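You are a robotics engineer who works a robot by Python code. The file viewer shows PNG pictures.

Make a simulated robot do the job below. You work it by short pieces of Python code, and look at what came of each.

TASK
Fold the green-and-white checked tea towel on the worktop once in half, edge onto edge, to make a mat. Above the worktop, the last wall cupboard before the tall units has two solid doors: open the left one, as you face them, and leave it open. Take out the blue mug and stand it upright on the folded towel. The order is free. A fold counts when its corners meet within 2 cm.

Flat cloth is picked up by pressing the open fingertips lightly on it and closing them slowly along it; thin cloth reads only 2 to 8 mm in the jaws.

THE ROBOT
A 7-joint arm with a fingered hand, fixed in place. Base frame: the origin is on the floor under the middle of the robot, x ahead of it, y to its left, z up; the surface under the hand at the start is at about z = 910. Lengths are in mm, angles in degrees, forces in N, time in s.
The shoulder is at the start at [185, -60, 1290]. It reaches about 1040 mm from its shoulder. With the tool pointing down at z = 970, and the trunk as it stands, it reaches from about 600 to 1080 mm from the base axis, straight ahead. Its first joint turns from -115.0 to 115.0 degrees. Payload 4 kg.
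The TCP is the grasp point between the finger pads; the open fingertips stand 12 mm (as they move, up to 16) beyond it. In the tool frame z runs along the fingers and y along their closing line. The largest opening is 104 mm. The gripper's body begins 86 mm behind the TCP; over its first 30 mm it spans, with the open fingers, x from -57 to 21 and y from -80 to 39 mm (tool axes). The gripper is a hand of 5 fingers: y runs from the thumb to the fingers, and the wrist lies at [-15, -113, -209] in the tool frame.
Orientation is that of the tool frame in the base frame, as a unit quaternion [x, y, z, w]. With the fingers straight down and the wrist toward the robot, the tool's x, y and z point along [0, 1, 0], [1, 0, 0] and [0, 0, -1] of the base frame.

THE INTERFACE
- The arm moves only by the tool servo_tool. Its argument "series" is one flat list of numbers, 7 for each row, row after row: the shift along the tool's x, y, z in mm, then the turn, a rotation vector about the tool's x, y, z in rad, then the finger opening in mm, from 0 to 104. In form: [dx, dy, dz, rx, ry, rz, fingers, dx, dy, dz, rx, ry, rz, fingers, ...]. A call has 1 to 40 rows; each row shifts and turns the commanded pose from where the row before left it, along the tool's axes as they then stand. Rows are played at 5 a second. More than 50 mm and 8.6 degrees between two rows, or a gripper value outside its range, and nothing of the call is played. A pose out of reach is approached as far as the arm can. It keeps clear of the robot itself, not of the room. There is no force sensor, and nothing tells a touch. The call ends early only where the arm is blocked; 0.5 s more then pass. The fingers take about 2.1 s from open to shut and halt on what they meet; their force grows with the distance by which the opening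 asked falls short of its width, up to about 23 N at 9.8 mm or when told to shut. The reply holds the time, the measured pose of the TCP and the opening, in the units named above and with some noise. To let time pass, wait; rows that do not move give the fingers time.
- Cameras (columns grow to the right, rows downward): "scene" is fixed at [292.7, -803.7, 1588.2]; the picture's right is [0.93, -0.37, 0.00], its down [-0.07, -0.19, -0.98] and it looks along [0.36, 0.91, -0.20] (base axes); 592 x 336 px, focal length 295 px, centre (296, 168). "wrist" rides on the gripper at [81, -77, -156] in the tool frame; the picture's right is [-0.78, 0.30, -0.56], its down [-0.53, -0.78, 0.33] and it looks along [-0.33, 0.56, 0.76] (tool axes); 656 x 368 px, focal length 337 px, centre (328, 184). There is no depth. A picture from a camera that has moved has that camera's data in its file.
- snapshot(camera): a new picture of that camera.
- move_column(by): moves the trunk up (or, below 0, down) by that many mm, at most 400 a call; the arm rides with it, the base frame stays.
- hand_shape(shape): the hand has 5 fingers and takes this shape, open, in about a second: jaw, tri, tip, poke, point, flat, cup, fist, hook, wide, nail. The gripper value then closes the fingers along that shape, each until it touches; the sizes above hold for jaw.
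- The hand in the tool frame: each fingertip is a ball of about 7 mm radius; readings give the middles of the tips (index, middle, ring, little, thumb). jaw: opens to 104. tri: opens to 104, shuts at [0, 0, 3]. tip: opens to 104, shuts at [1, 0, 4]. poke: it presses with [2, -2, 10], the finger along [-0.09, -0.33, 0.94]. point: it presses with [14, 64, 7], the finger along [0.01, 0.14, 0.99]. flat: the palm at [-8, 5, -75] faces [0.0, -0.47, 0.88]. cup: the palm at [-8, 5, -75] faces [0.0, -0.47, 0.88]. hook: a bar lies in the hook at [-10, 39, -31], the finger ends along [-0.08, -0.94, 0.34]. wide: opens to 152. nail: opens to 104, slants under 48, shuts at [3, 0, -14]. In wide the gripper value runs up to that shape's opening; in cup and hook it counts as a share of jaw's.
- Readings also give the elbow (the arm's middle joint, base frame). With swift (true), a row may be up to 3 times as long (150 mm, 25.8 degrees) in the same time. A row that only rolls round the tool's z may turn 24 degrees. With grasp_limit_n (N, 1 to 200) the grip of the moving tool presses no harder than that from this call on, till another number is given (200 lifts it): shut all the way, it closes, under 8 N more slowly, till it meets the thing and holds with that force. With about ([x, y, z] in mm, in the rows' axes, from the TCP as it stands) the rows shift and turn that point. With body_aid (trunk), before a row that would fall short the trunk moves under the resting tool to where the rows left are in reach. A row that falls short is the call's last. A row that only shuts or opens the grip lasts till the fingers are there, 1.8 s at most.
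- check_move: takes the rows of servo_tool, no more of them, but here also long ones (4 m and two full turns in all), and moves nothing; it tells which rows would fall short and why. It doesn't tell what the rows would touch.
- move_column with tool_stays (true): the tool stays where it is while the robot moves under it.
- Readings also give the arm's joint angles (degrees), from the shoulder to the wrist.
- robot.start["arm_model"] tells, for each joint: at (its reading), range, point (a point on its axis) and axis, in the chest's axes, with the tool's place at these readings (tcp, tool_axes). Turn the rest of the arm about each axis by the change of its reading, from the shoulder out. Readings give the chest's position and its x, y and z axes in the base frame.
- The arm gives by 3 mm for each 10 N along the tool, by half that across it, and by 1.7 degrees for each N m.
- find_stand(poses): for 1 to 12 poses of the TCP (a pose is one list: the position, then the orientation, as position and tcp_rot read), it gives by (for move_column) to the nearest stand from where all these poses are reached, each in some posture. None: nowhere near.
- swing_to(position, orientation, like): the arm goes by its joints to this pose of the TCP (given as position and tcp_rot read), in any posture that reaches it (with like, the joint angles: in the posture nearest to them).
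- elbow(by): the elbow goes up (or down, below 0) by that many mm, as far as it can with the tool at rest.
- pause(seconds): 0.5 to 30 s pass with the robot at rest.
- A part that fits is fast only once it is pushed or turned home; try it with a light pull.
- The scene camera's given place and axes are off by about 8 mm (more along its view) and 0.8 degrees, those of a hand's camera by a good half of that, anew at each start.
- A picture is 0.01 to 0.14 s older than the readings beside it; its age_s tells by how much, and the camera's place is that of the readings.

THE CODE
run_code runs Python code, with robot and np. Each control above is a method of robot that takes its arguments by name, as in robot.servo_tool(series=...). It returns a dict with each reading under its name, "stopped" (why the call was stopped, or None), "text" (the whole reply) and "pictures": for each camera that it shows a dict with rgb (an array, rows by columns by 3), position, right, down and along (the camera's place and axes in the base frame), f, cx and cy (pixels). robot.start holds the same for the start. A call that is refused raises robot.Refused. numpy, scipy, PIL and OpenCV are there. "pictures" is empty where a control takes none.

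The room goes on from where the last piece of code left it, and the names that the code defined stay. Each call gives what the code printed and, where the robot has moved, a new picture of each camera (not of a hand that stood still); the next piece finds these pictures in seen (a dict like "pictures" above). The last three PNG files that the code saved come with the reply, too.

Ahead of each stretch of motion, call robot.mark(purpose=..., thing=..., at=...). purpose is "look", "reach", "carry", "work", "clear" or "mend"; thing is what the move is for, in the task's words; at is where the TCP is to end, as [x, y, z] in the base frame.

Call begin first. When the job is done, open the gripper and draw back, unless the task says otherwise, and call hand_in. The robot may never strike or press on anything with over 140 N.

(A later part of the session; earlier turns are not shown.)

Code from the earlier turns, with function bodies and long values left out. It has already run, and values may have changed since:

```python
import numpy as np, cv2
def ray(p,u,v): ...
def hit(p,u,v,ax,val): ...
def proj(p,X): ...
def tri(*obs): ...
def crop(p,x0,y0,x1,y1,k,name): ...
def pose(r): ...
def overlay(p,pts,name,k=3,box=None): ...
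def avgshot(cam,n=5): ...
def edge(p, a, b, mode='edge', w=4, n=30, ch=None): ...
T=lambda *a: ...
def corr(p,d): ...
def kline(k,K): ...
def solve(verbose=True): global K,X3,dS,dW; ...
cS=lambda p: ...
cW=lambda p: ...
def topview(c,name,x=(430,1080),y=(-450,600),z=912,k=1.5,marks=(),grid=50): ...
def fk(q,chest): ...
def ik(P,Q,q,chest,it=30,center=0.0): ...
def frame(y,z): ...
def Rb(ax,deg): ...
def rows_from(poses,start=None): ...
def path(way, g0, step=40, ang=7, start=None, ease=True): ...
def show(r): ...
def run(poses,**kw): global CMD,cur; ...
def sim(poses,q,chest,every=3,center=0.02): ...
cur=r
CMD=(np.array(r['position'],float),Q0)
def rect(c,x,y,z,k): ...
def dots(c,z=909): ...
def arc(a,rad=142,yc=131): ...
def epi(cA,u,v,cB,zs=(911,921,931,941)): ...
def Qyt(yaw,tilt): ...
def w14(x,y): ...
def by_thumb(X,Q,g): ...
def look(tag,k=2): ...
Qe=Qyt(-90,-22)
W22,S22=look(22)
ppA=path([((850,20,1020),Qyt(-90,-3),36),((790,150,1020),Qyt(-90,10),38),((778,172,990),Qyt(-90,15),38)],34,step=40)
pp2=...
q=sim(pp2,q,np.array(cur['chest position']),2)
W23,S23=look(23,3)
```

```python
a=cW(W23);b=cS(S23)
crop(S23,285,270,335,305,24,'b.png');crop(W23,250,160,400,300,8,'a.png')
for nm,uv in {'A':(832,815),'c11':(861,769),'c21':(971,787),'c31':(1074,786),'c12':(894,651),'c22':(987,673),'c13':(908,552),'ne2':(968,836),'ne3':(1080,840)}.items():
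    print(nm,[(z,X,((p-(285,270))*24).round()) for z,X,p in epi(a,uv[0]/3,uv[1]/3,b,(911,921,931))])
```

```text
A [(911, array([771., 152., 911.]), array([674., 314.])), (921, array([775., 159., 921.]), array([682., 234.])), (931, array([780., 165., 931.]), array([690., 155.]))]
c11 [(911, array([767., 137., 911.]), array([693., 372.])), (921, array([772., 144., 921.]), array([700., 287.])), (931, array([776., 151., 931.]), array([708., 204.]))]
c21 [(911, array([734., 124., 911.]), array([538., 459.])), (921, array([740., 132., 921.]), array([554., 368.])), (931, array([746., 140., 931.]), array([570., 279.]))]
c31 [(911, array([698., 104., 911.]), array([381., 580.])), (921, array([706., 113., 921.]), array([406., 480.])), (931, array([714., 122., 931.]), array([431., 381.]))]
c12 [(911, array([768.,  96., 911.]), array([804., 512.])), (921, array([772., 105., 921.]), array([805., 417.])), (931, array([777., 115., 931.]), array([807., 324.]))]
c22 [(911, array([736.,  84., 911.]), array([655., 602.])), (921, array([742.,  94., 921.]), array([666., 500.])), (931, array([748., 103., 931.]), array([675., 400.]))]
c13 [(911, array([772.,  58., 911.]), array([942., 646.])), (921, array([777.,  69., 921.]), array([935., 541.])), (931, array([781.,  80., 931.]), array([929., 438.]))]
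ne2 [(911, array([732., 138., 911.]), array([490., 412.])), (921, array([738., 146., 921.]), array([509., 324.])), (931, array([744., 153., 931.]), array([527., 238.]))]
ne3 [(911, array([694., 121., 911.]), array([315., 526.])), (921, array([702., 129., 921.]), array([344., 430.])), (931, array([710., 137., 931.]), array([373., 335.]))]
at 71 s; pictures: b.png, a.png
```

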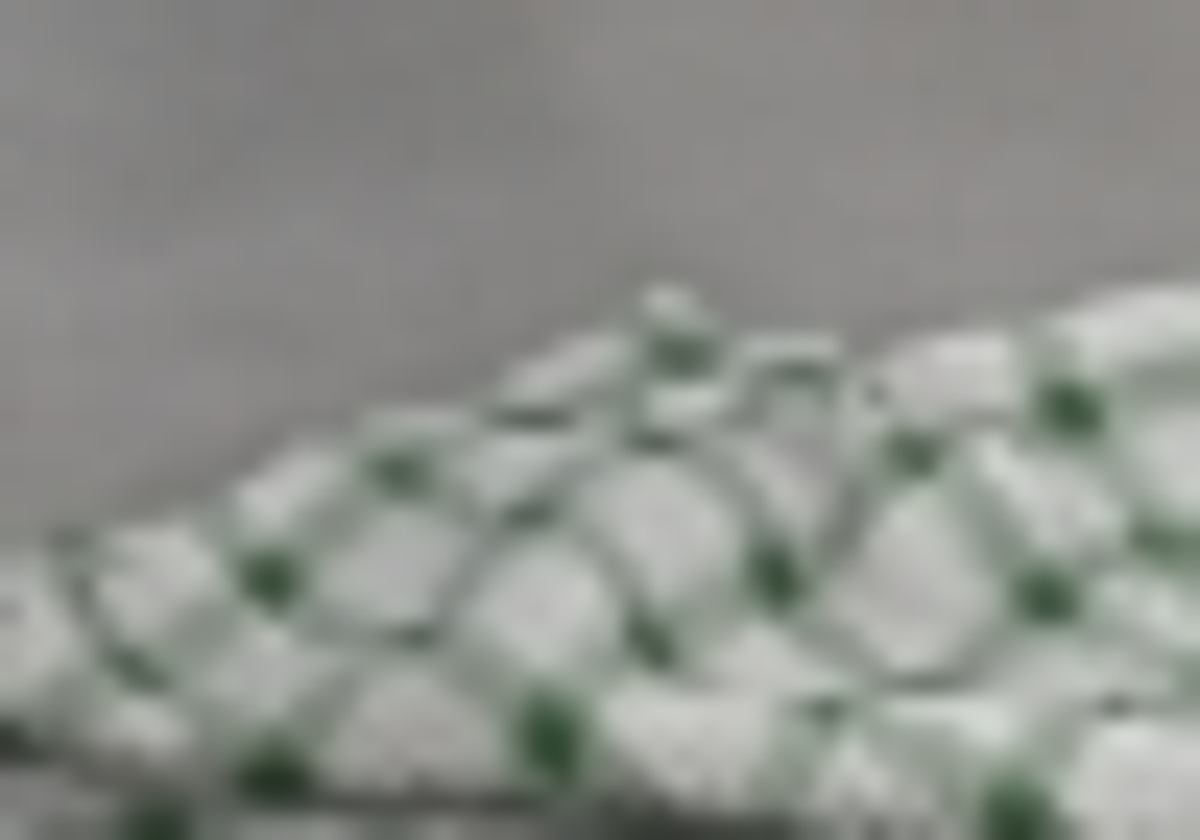

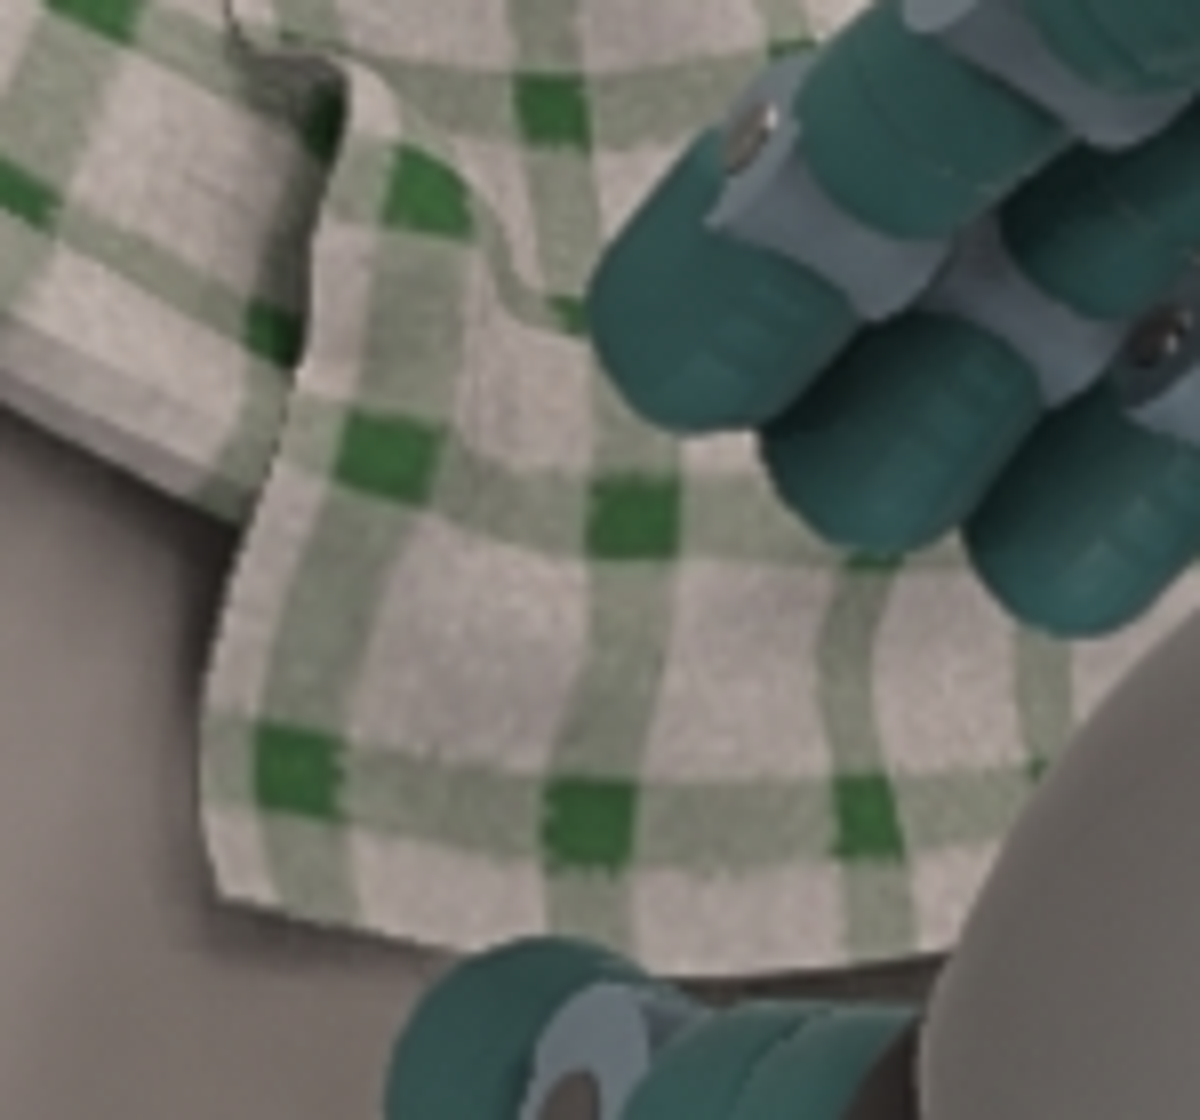

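```python
Qa=Qyt(-105,18)
TH=np.array([765.5,143,917.0])
pp=[by_thumb((772,175,962),Qyt(-96,16),34),by_thumb((767,152,944),Qyt(-102,17),30),by_thumb((765.5,144,930),Qa,30),by_thumb((765.5,143,922),Qa,30),by_thumb(TH,Qa,30),by_thumb(TH,Qa,30)]
pp+=[by_thumb(TH+np.array([4,36,0])*f,Qa,30) for f in (.15,.35,.6,.85,1)]
sim(pp,cur['joint angles'],np.array(cur['chest position']),2)
ck=robot.check_move(series=rows_from(pp))['text'];print(ck)
if 'every row' in ck:
    robot.mark(purpose='reach',thing='tea towel corner',at=[float(x) for x in pp[-1][0]])
    r=run(pp);look(24,3);
```

```text
0 [770. 152. 972.] q [ -24.   41.   18.   79.  135. -105.  -35.] err 0 0 elb [ 517.   78. 1283.] wr [ 772.  319. 1142.]
2 [760. 124. 940.] q [ -23.   44.   16.   80.  139. -106.  -29.] err 0 0 elb [ 532.   74. 1271.] wr [ 790.  294. 1104.]
4 [760. 123. 927.] q [ -23.   44.   16.   81.  139. -105.  -28.] err 0 0 elb [ 536.   76. 1266.] wr [ 790.  293. 1091.]
6 [761. 128. 927.] q [ -23.   45.   16.   80.  139. -105.  -28.] err 0 0 elb [ 537.   79. 1264.] wr [ 791.  299. 1091.]
8 [762. 144. 927.] q [ -25.   46.   16.   78.  140. -107.  -28.] err 0 0 elb [ 539.   88. 1256.] wr [ 793.  315. 1091.]
10 [764. 159. 927.] q [ -26.   48.   16.   75.  140. -108.  -28.] err 0 0 elb [ 541.   97. 1248.] wr [ 794.  329. 1091.]
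every row is in reach
fingertips at the last pose, as now bent (base frame): [[763.0, 133.0, 931.0], [747.0, 137.0, 931.0], [730.0, 143.0, 935.0], [717.0, 148.0, 947.0], [770.0, 183.0, 916.0]]
stopped None t 73.5 pos [765.0, 158.6, 930.4] gap 28.9 
 q [-26.0, 47.1, 15.9, 74.9, 139.9, -108.4, -28.2] elbow [537.6, 96.5, 1250.7] chest [241.8, -0.7, 990.3] 
 tips [[6.2, 22.1, 3.2], [-10.7, 21.6, 3.8], [-27.6, 21.7, -0.4], [-41.6, 25.9, -12.2], [0.5, -22.3, 3.2]]
 err [ 0.9 -0.2  3.4] [0.  0.1 0.2]
at 73 s; pictures: scene, wrist, a.png, b.png
```

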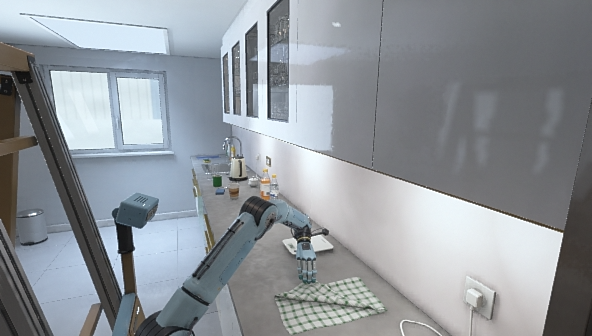

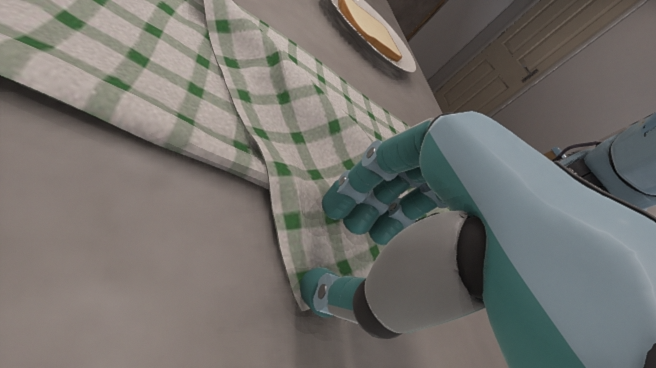

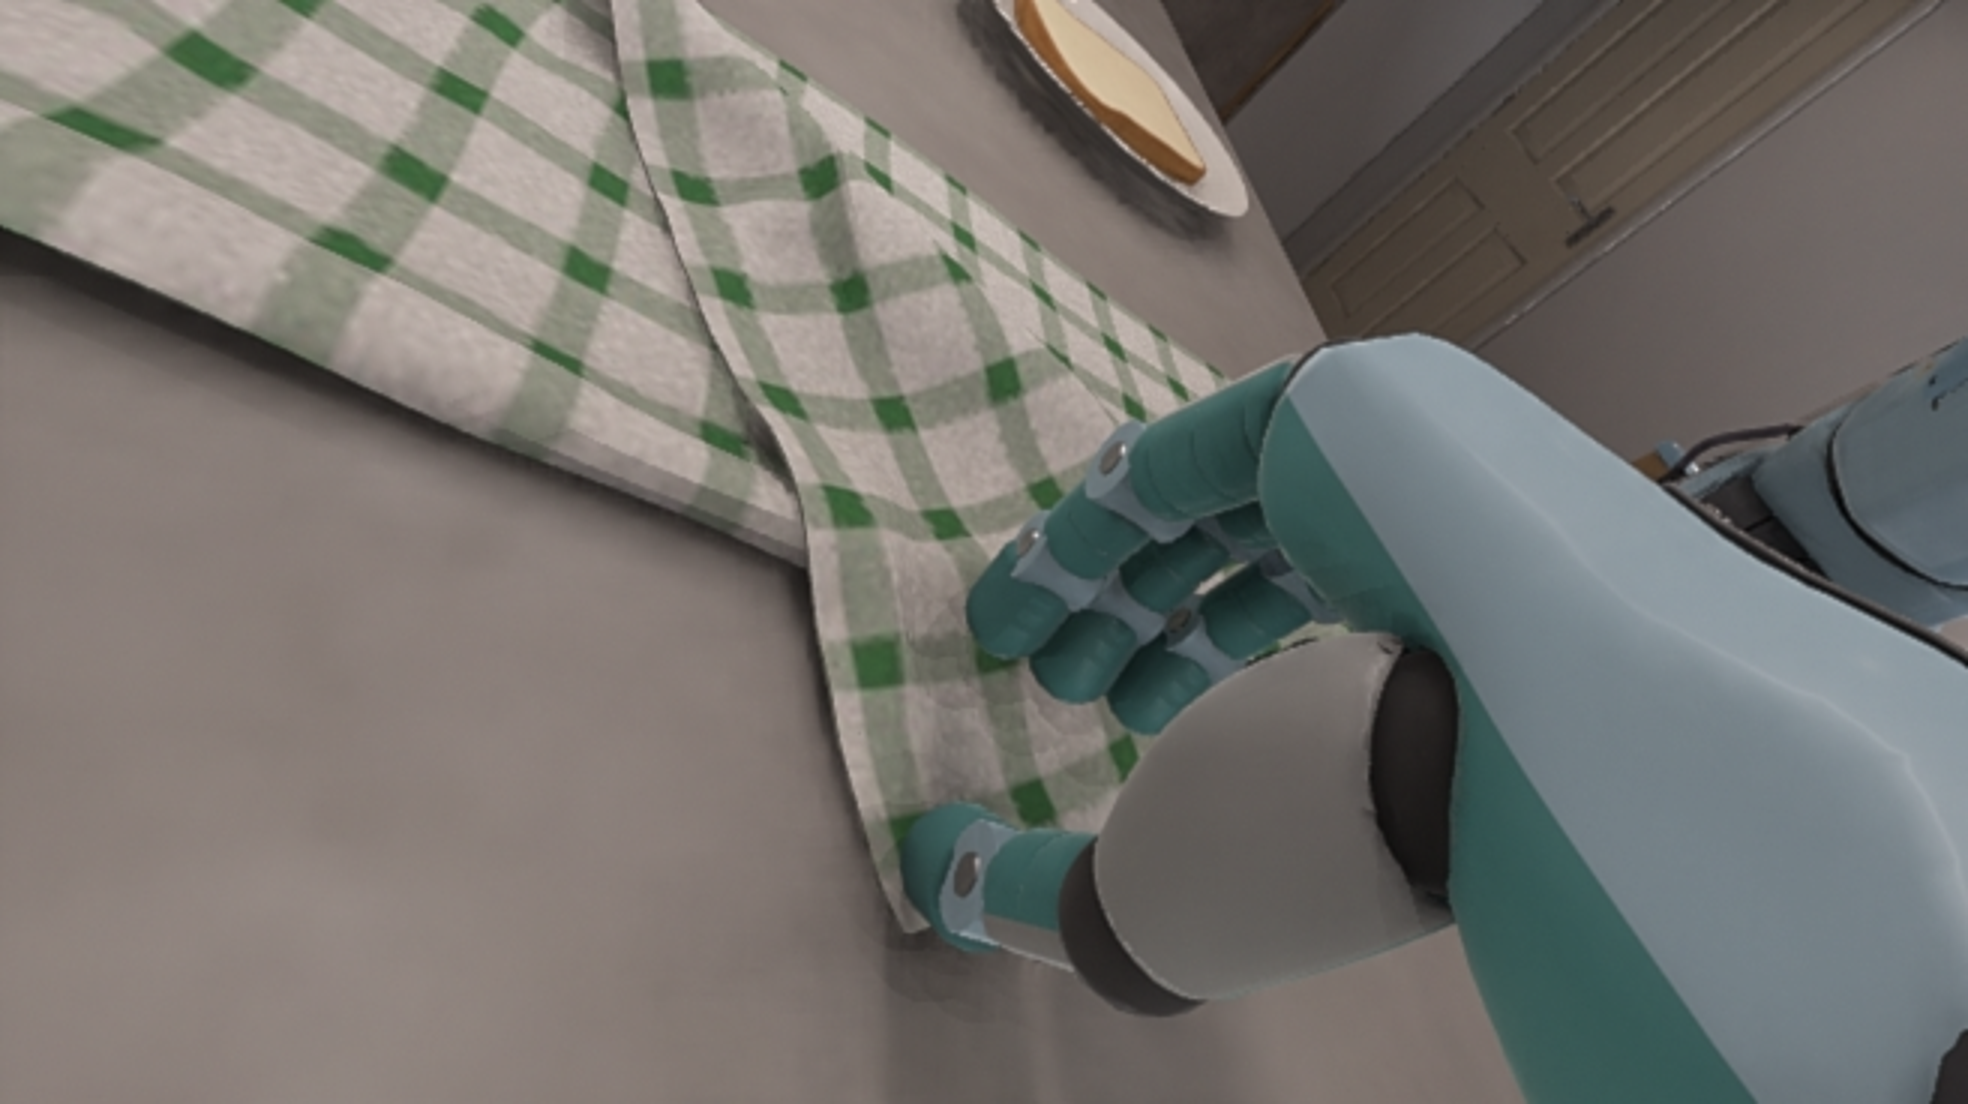

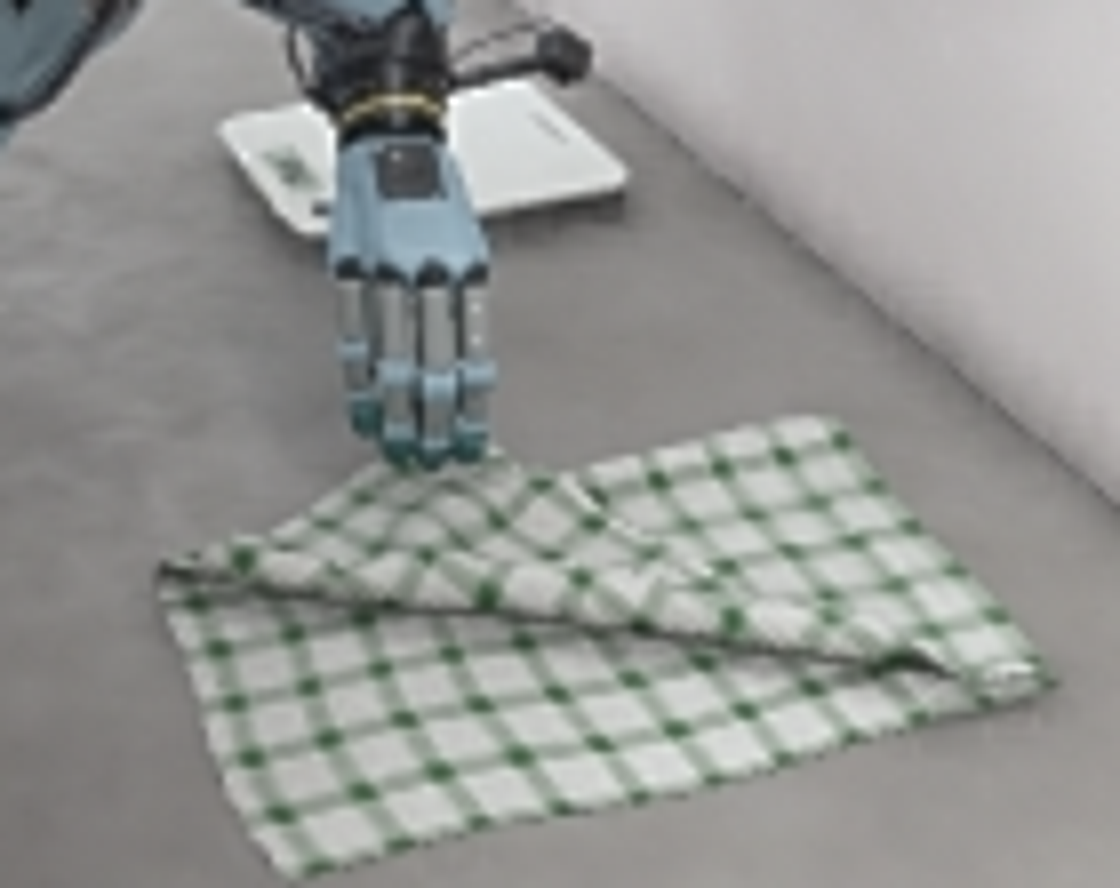

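```python
TH2=TH+[4,36,0]
pp=[by_thumb(TH2+[0,0,dz],Qyt(-105,t),30) for t,dz in ((13,0),(7,0),(2,-0.5),(1,-1.2))]
Pb=pp[-1][0];u=Qyt(-105,0).apply([0,1,0]);print(Pb,u)
pp+=[(np.r_[(Pb-u*(30-g)*0.35)[:2],919.3],Qyt(-105,1+(30-g)/5),g) for g in (26,22,18)]
r=run(pp);W25=avgshot('wrist',2);crop(W25,200,120,460,368,4,'a.png')
```

```text
[763.6 156.8 919.2] [-0.3 -1.   0. ]
stopped None t 75.5 pos [765.2, 160.2, 920.7] gap 16.2 
 q [-20.2, 41.2, 19.7, 82.3, 144.5, -94.5, -27.0] elbow [525.0, 59.0, 1283.5] chest [240.0, -0.8, 990.5] 
 tips [[5.8, 13.8, 4.2], [-10.6, 14.1, 3.1], [-28.0, 15.6, -1.0], [-42.3, 18.3, -11.8], [0.2, -10.5, 0.6]]
 err [ 0.6 -0.7  1.4] [-0.2 -0.3  0.4]
at 76 s; pictures: scene, wrist, a.png
```

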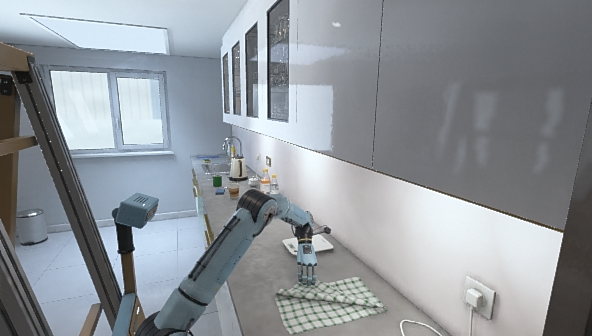

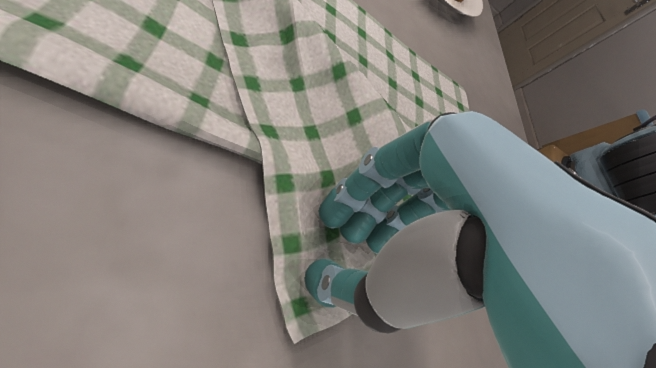

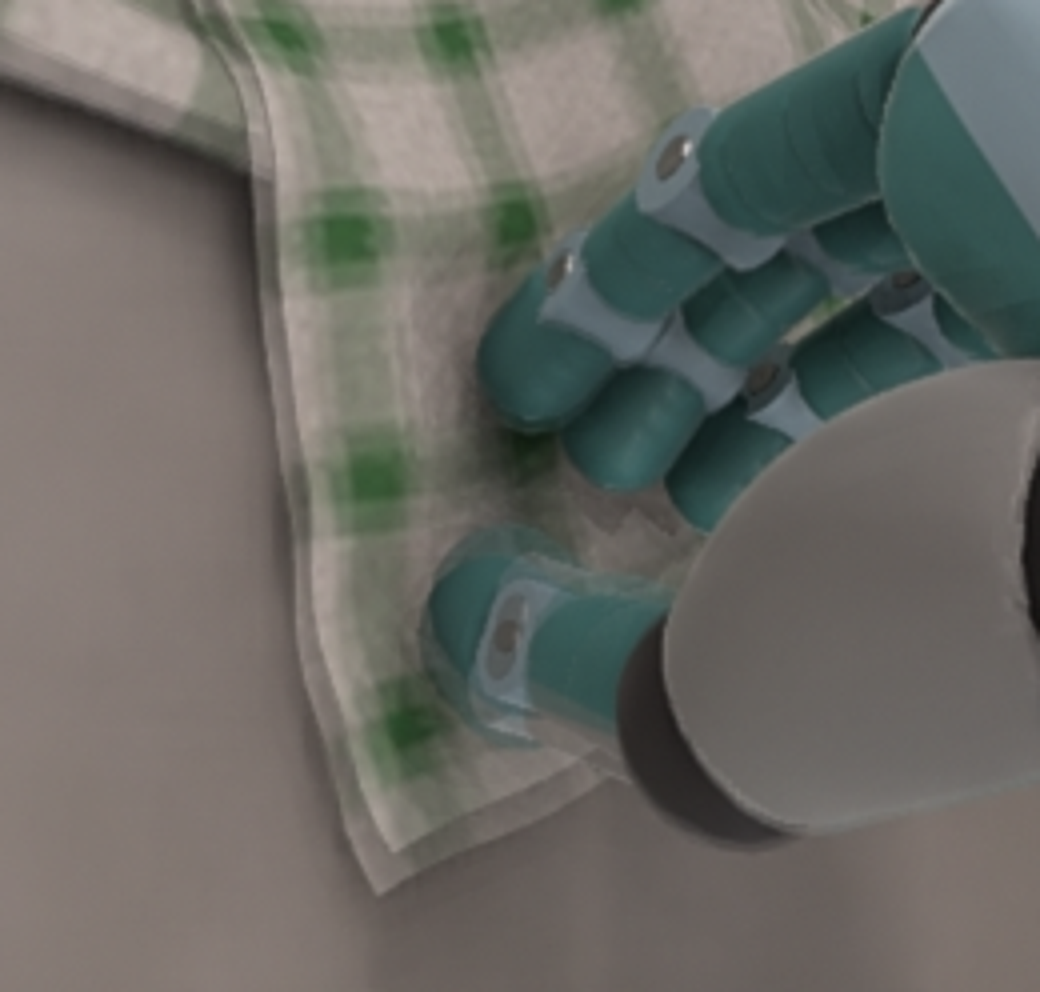

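```python
r=robot.snapshot(camera='wrist');print(r['text']);W25=r['pictures']['wrist'];print(CMD[0])
crop(W25,200,120,460,368,4,'a.png');topview(cW(W25),'c.png',x=(680,880),y=(60,260),z=912,k=5,grid=20)
S25=avgshot('scene',3);crop(S25,255,225,395,336,8,'b.png')
```

```text
taken
[764.6 160.9 919.3]
at 76 s; pictures: a.png, c.png, b.png
```

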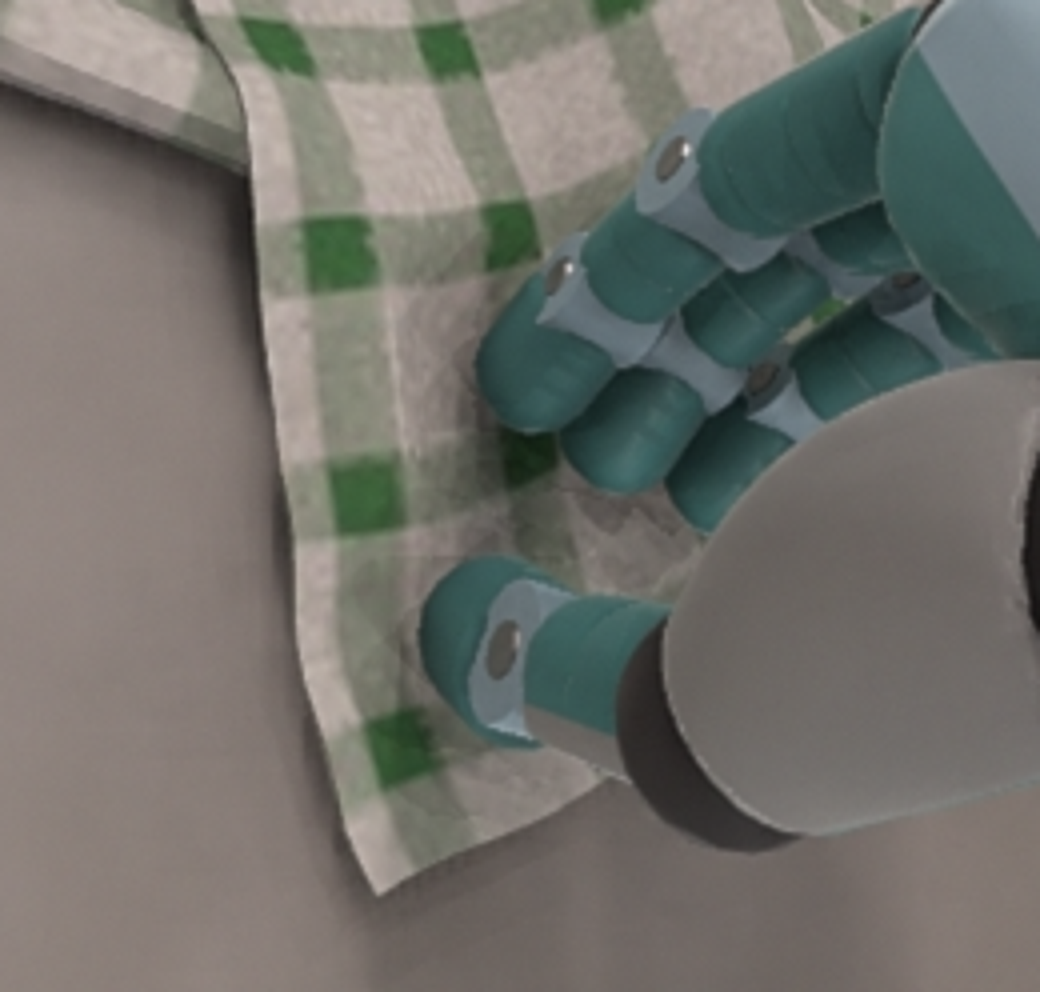

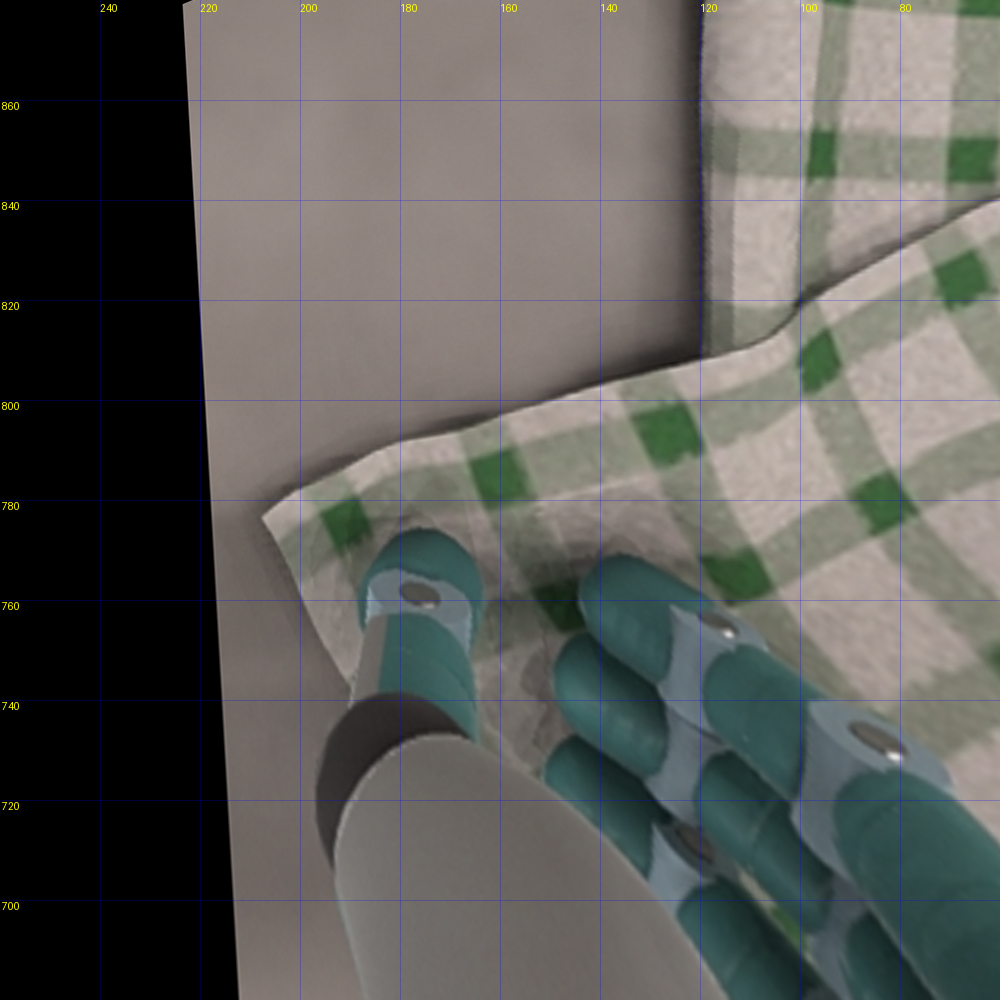

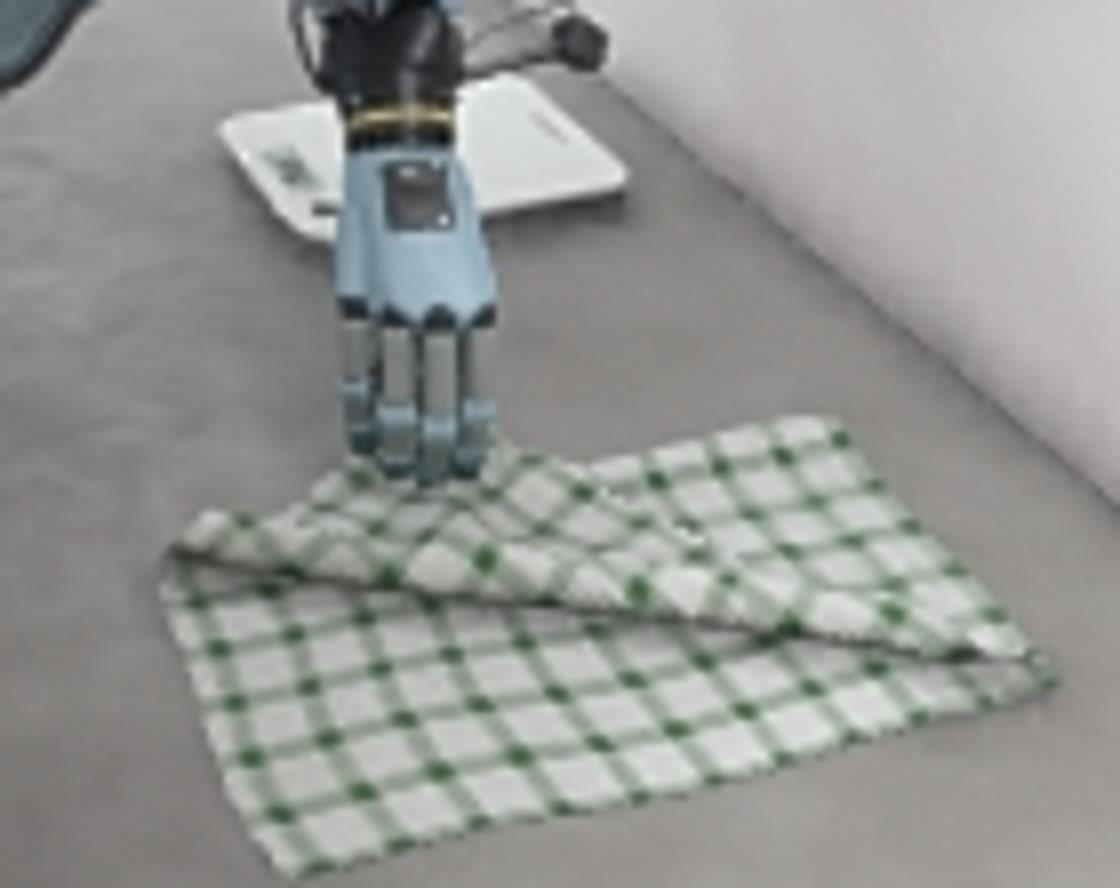

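```python
robot.mark(purpose='mend',thing='tea towel corner',at=[760,152,927])
Qb=Qyt(-105,16)
T1=np.array([771.,194,917.8])
pp=[by_thumb((769,178,926),Qyt(-105,6),22),by_thumb((770,187,928),Qyt(-105,11),30),by_thumb((771,194,925),Qb,34),by_thumb(T1+[0,0,2],Qb,34),by_thumb(T1,Qb,34),by_thumb(T1,Qb,34)]
pp+=[by_thumb(T1+np.array([-5,-19,0])*f,Qb,34) for f in (.2,.45,.75,1)]
r=run(pp);robot.snapshot(camera='wrist')
W26=avgshot('wrist',2);S26=avgshot('scene',3)
crop(W26,200,120,460,368,4,'a.png');crop(S26,255,225,395,336,8,'b.png')
```

```text
stopped None t 78.8 pos [761.3, 154.1, 930.2] gap 34.7 
 q [-24.4, 45.4, 17.3, 77.6, 140.3, -105.8, -27.2] elbow [535.2, 86.6, 1264.0] chest [240.0, -0.6, 990.4] 
 tips [[5.8, 23.9, 3.8], [-11.2, 24.3, 4.0], [-28.0, 24.3, -0.5], [-43.2, 25.5, -12.2], [0.1, -24.9, 2.6]]
 err [1.3 1.5 2.6] [ 0.2 -0.4  0.3]
at 79 s; pictures: scene, wrist, a.png, b.png
```

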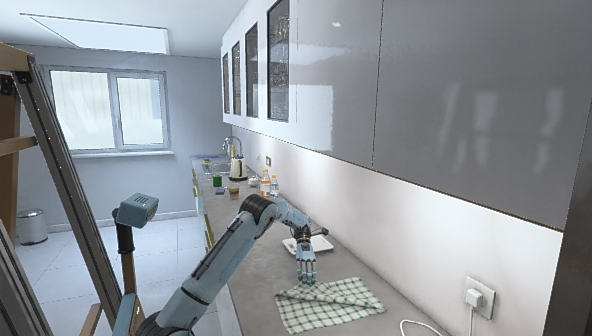

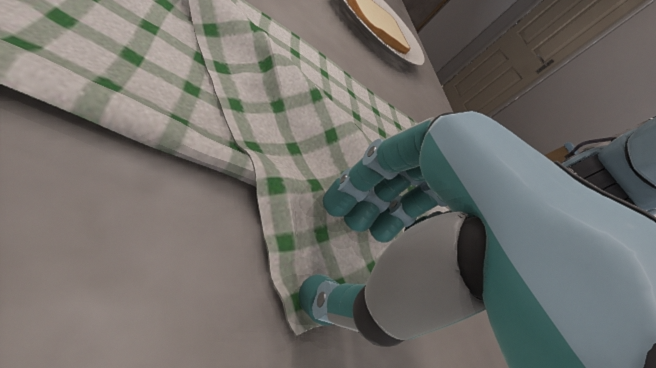

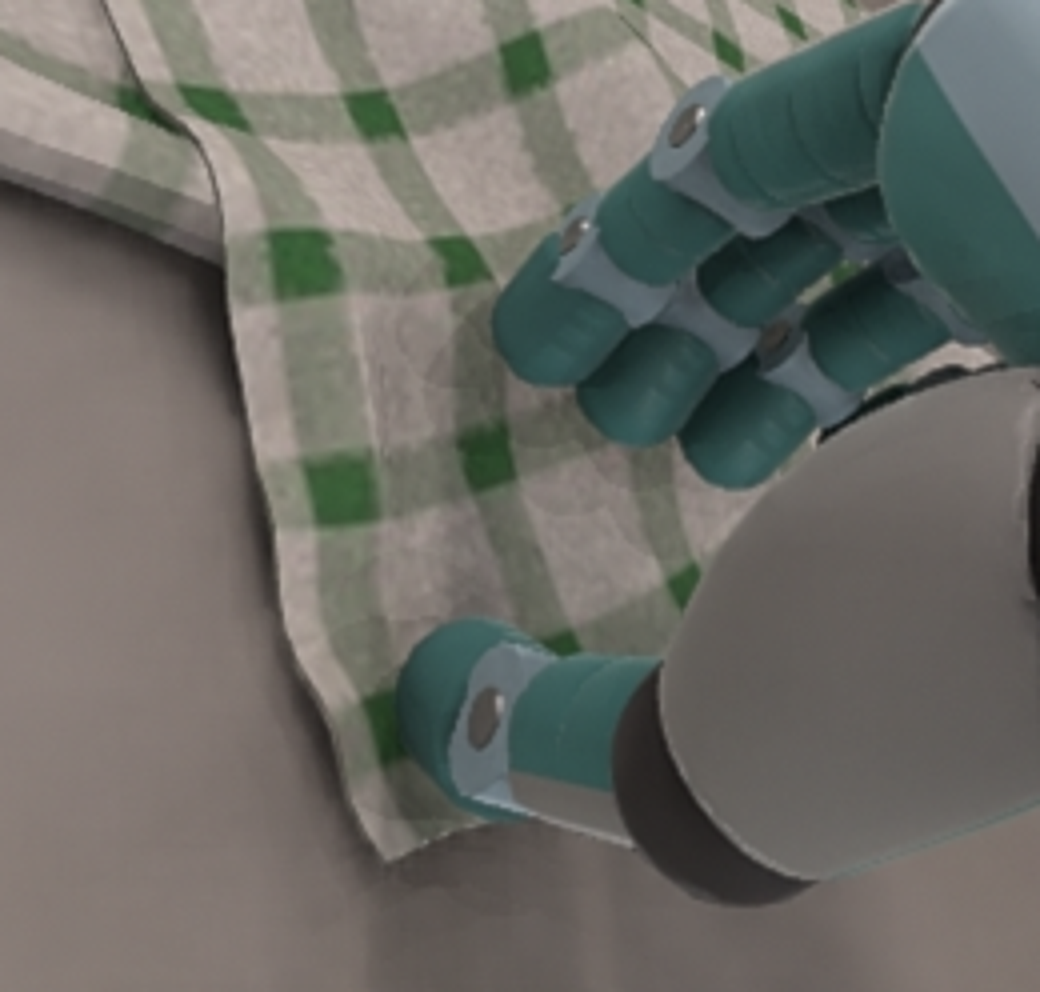

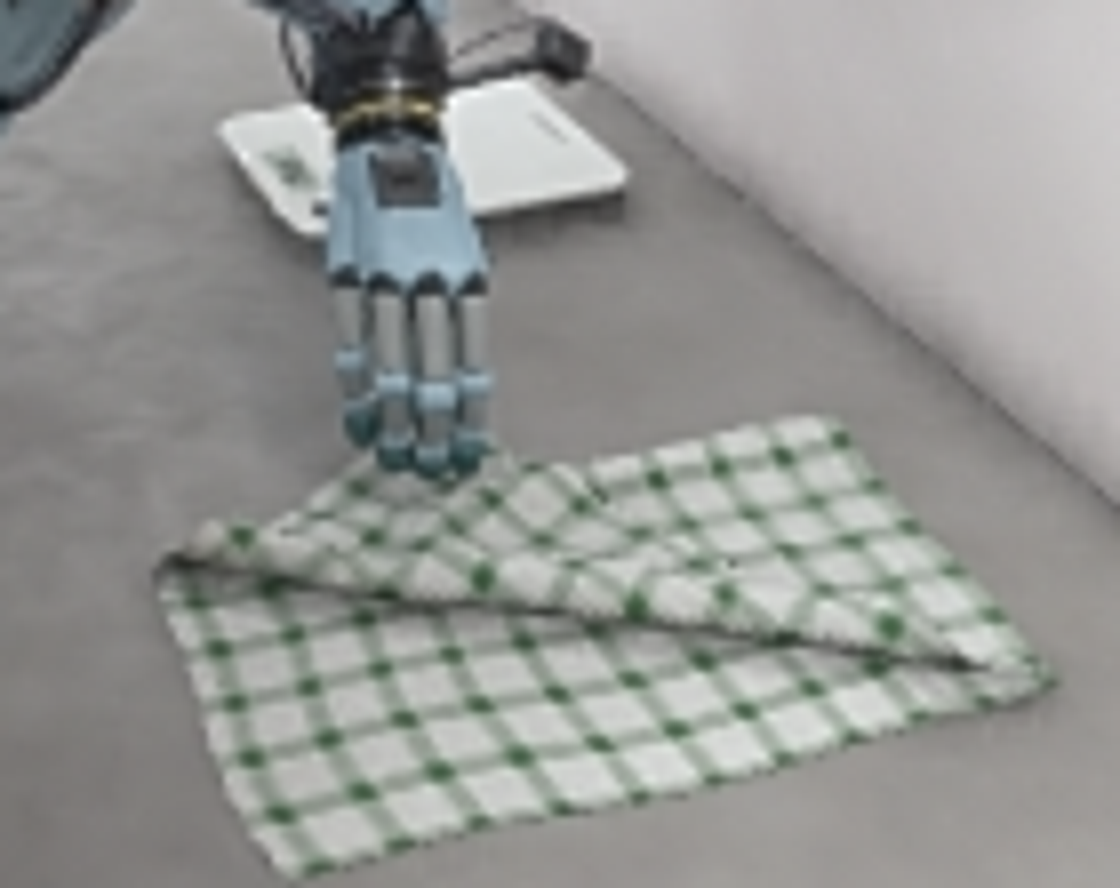

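```python
T2=np.array([766.,175,918.0])
pp=[by_thumb(T2+[0,0,.5],Qyt(-105,t),g) for t,g in ((15,43),(13,52),(11,61),(8,70),(5,70),(3,70),(1.5,70))]
Pb=pp[-1][0].copy();print(Pb)
pp+=[(np.r_[(Pb+u*(70-g)*0.5)[:2],920.6],Qyt(-105,1.5+(70-g)/10),g) for g in (66,62,58,54,50)]
robot.mark(purpose='mend',thing='tea towel corner',at=[float(x) for x in pp[-1][0]])
r=run(pp);robot.snapshot(camera='wrist')
W27=avgshot('wrist',1);S27=avgshot('scene',3)
crop(W27,170,80,460,368,4,'a.png');crop(S27,255,225,395,336,8,'b.png')
```

```text
[754.9 133.6 922.6]
stopped None t 81.8 pos [752.4, 123.7, 924.1] gap 52.0 
 q [-17.4, 37.0, 18.9, 89.1, 145.1, -90.6, -28.3] elbow [509.8, 37.3, 1303.4] chest [240.9, 0.1, 989.6] 
 tips [[5.8, 32.9, 4.3], [-12.0, 33.3, 4.5], [-28.4, 31.7, 0.1], [-42.6, 34.6, -12.8], [0.1, -35.5, 3.6]]
 err [ 0.1 -0.2  3.5] [ 0.7 -0.1 -0.1]
at 82 s; pictures: scene, wrist, a.png, b.png
```

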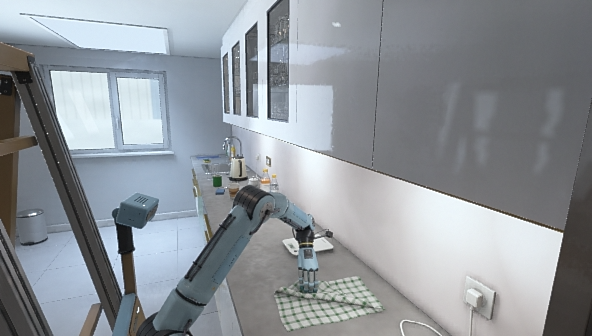

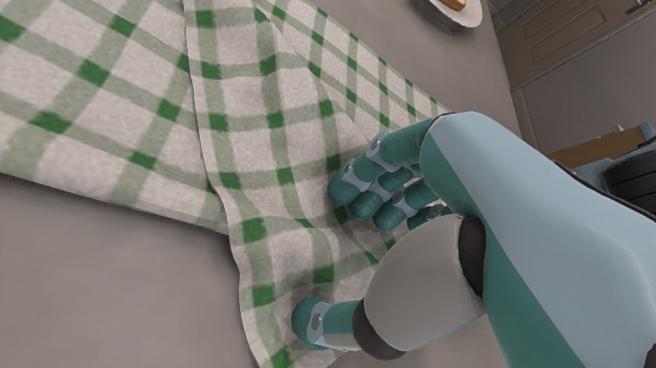

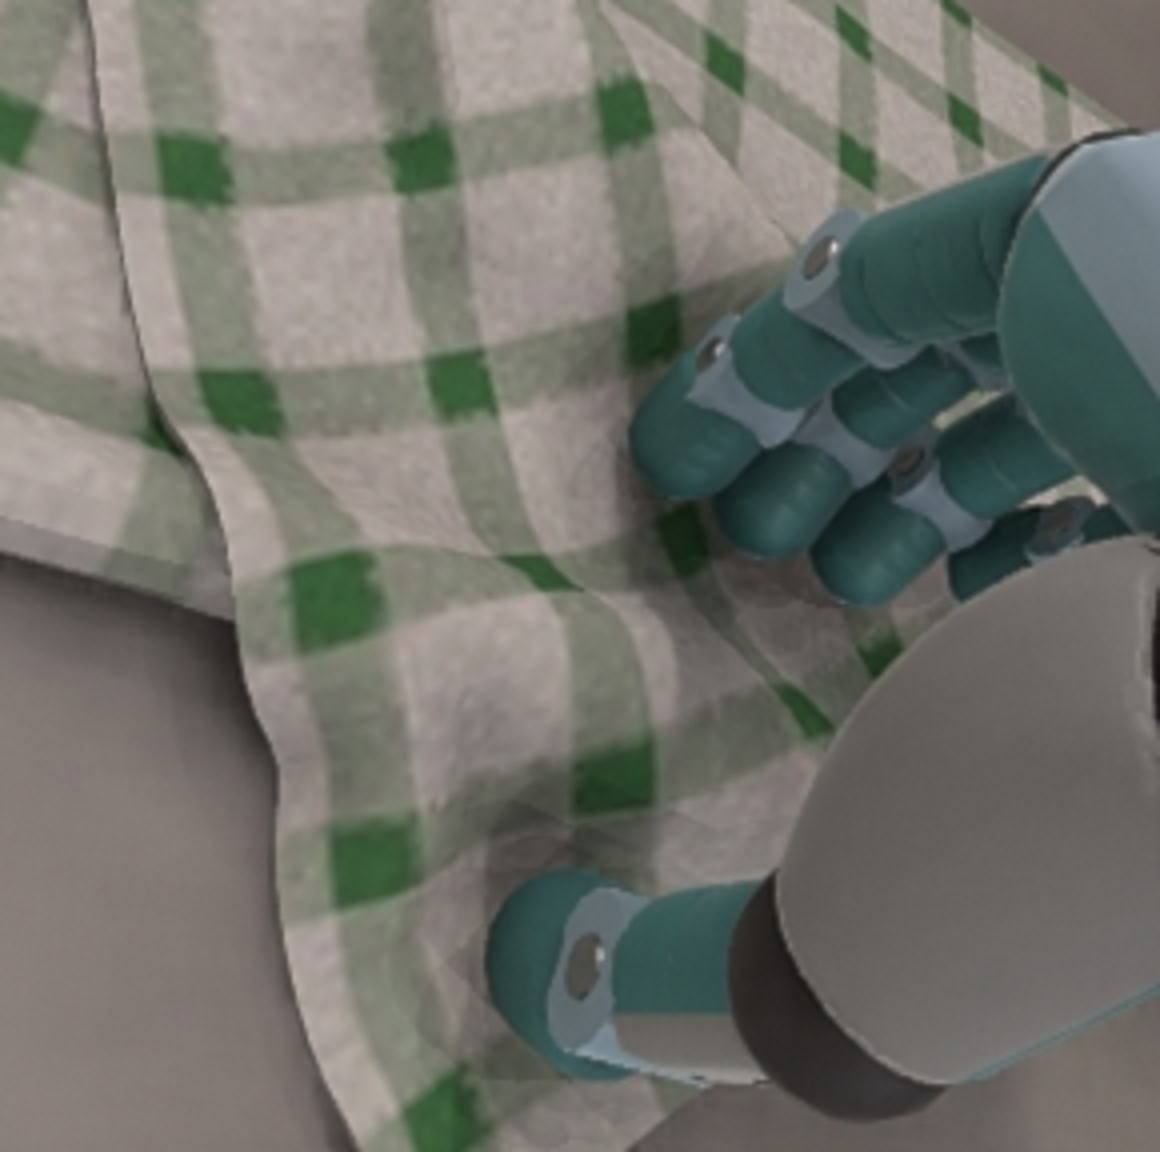

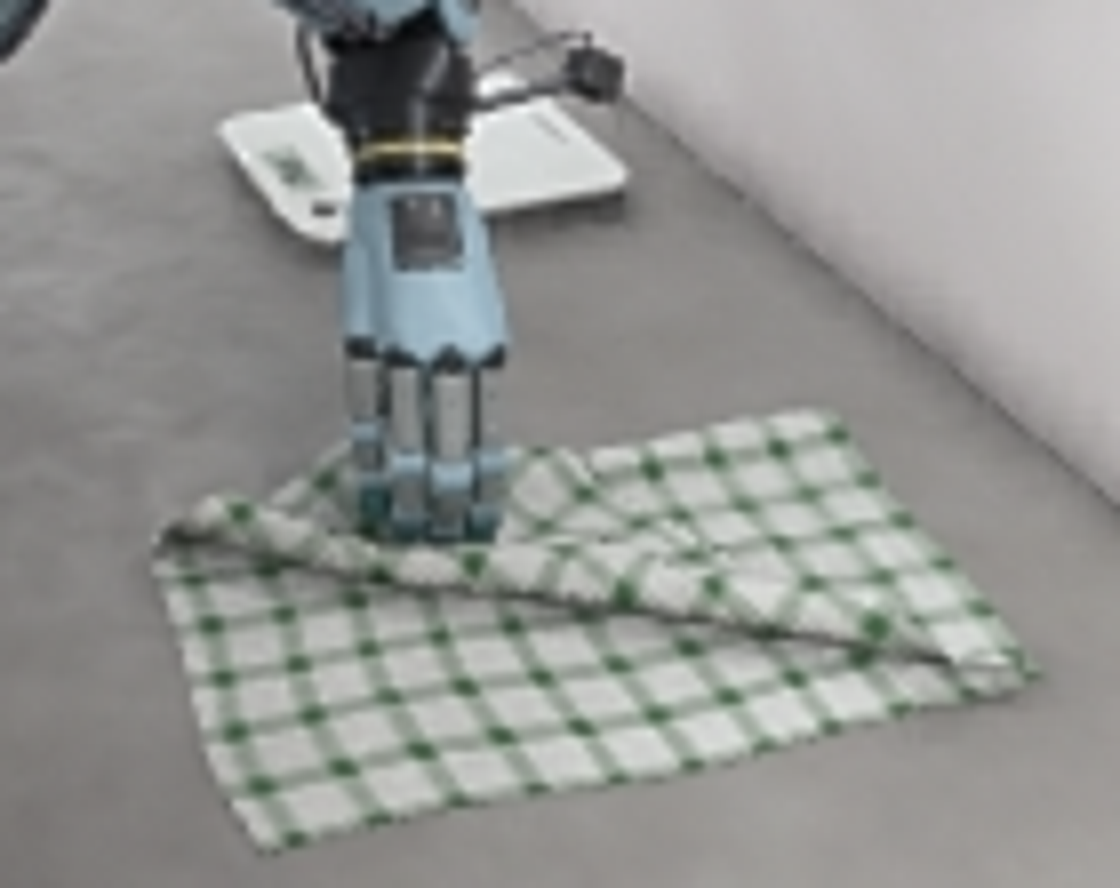

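```python
P_,Q_=CMD;th=P_+Q_.apply([0,-33,3]);print(th)
pp=[(np.r_[(Pb+u*(70-g)*0.5)[:2],920.8],Qyt(-105,3.5+(50-g)/8),g) for g in (46,42,38)]
th=pp[-1][0]+pp[-1][1].apply([0,-27,3]);th[2]=917.6;print(th)
pp+=[by_thumb(th+np.array([1,3,0])*f,Qyt(-105,t),g) for t,g,f in ((10,34,.1),(14,28,.25),(18,21,.5),(21,14,.75),(22,7,1),(22,0,1),(22,0,1))]
print([p[0].round(1) for p in pp])
robot.mark(purpose='reach',thing='tea towel corner',at=[float(x) for x in pp[-1][0]])
r=run(pp);robot.snapshot(camera='wrist')
W28=avgshot('wrist',1);S28=avgshot('scene',3)
crop(W28,170,80,460,368,4,'a.png');crop(S28,255,225,395,336,8,'b.png')
```

```text
[760.8 155.5 915.6]
[757.6 143.8 917.6]
[array([751.8, 122. , 920.8]), array([751.3, 120. , 920.8]), array([750.8, 118.1, 920.8]), array([751.5, 120.9, 924.9]), array([752.6, 124.7, 925.8]), array([753.8, 129.2, 926.2]), array([755.1, 133.6, 925.8]), array([756.2, 137.6, 924.7]), array([757. , 140.7, 923.4]), array([757. , 140.7, 923.4])]
stopped None t 84.6 pos [757.5, 140.7, 923.9] gap 0.1 
 q [-25.9, 47.0, 15.0, 77.6, 138.4, -109.2, -27.6] elbow [539.5, 96.4, 1246.9] chest [240.9, 0.3, 989.6] 
 tips [[6.8, 9.1, 6.3], [-12.0, 5.2, 6.4], [-27.8, -0.6, 0.4], [-42.0, 2.6, -11.4], [0.3, -4.8, 3.8]]
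 err [ 0.5 -0.   0.5] [-0.  -0.3  0.2]
at 85 s; pictures: scene, wrist, a.png, b.png
```

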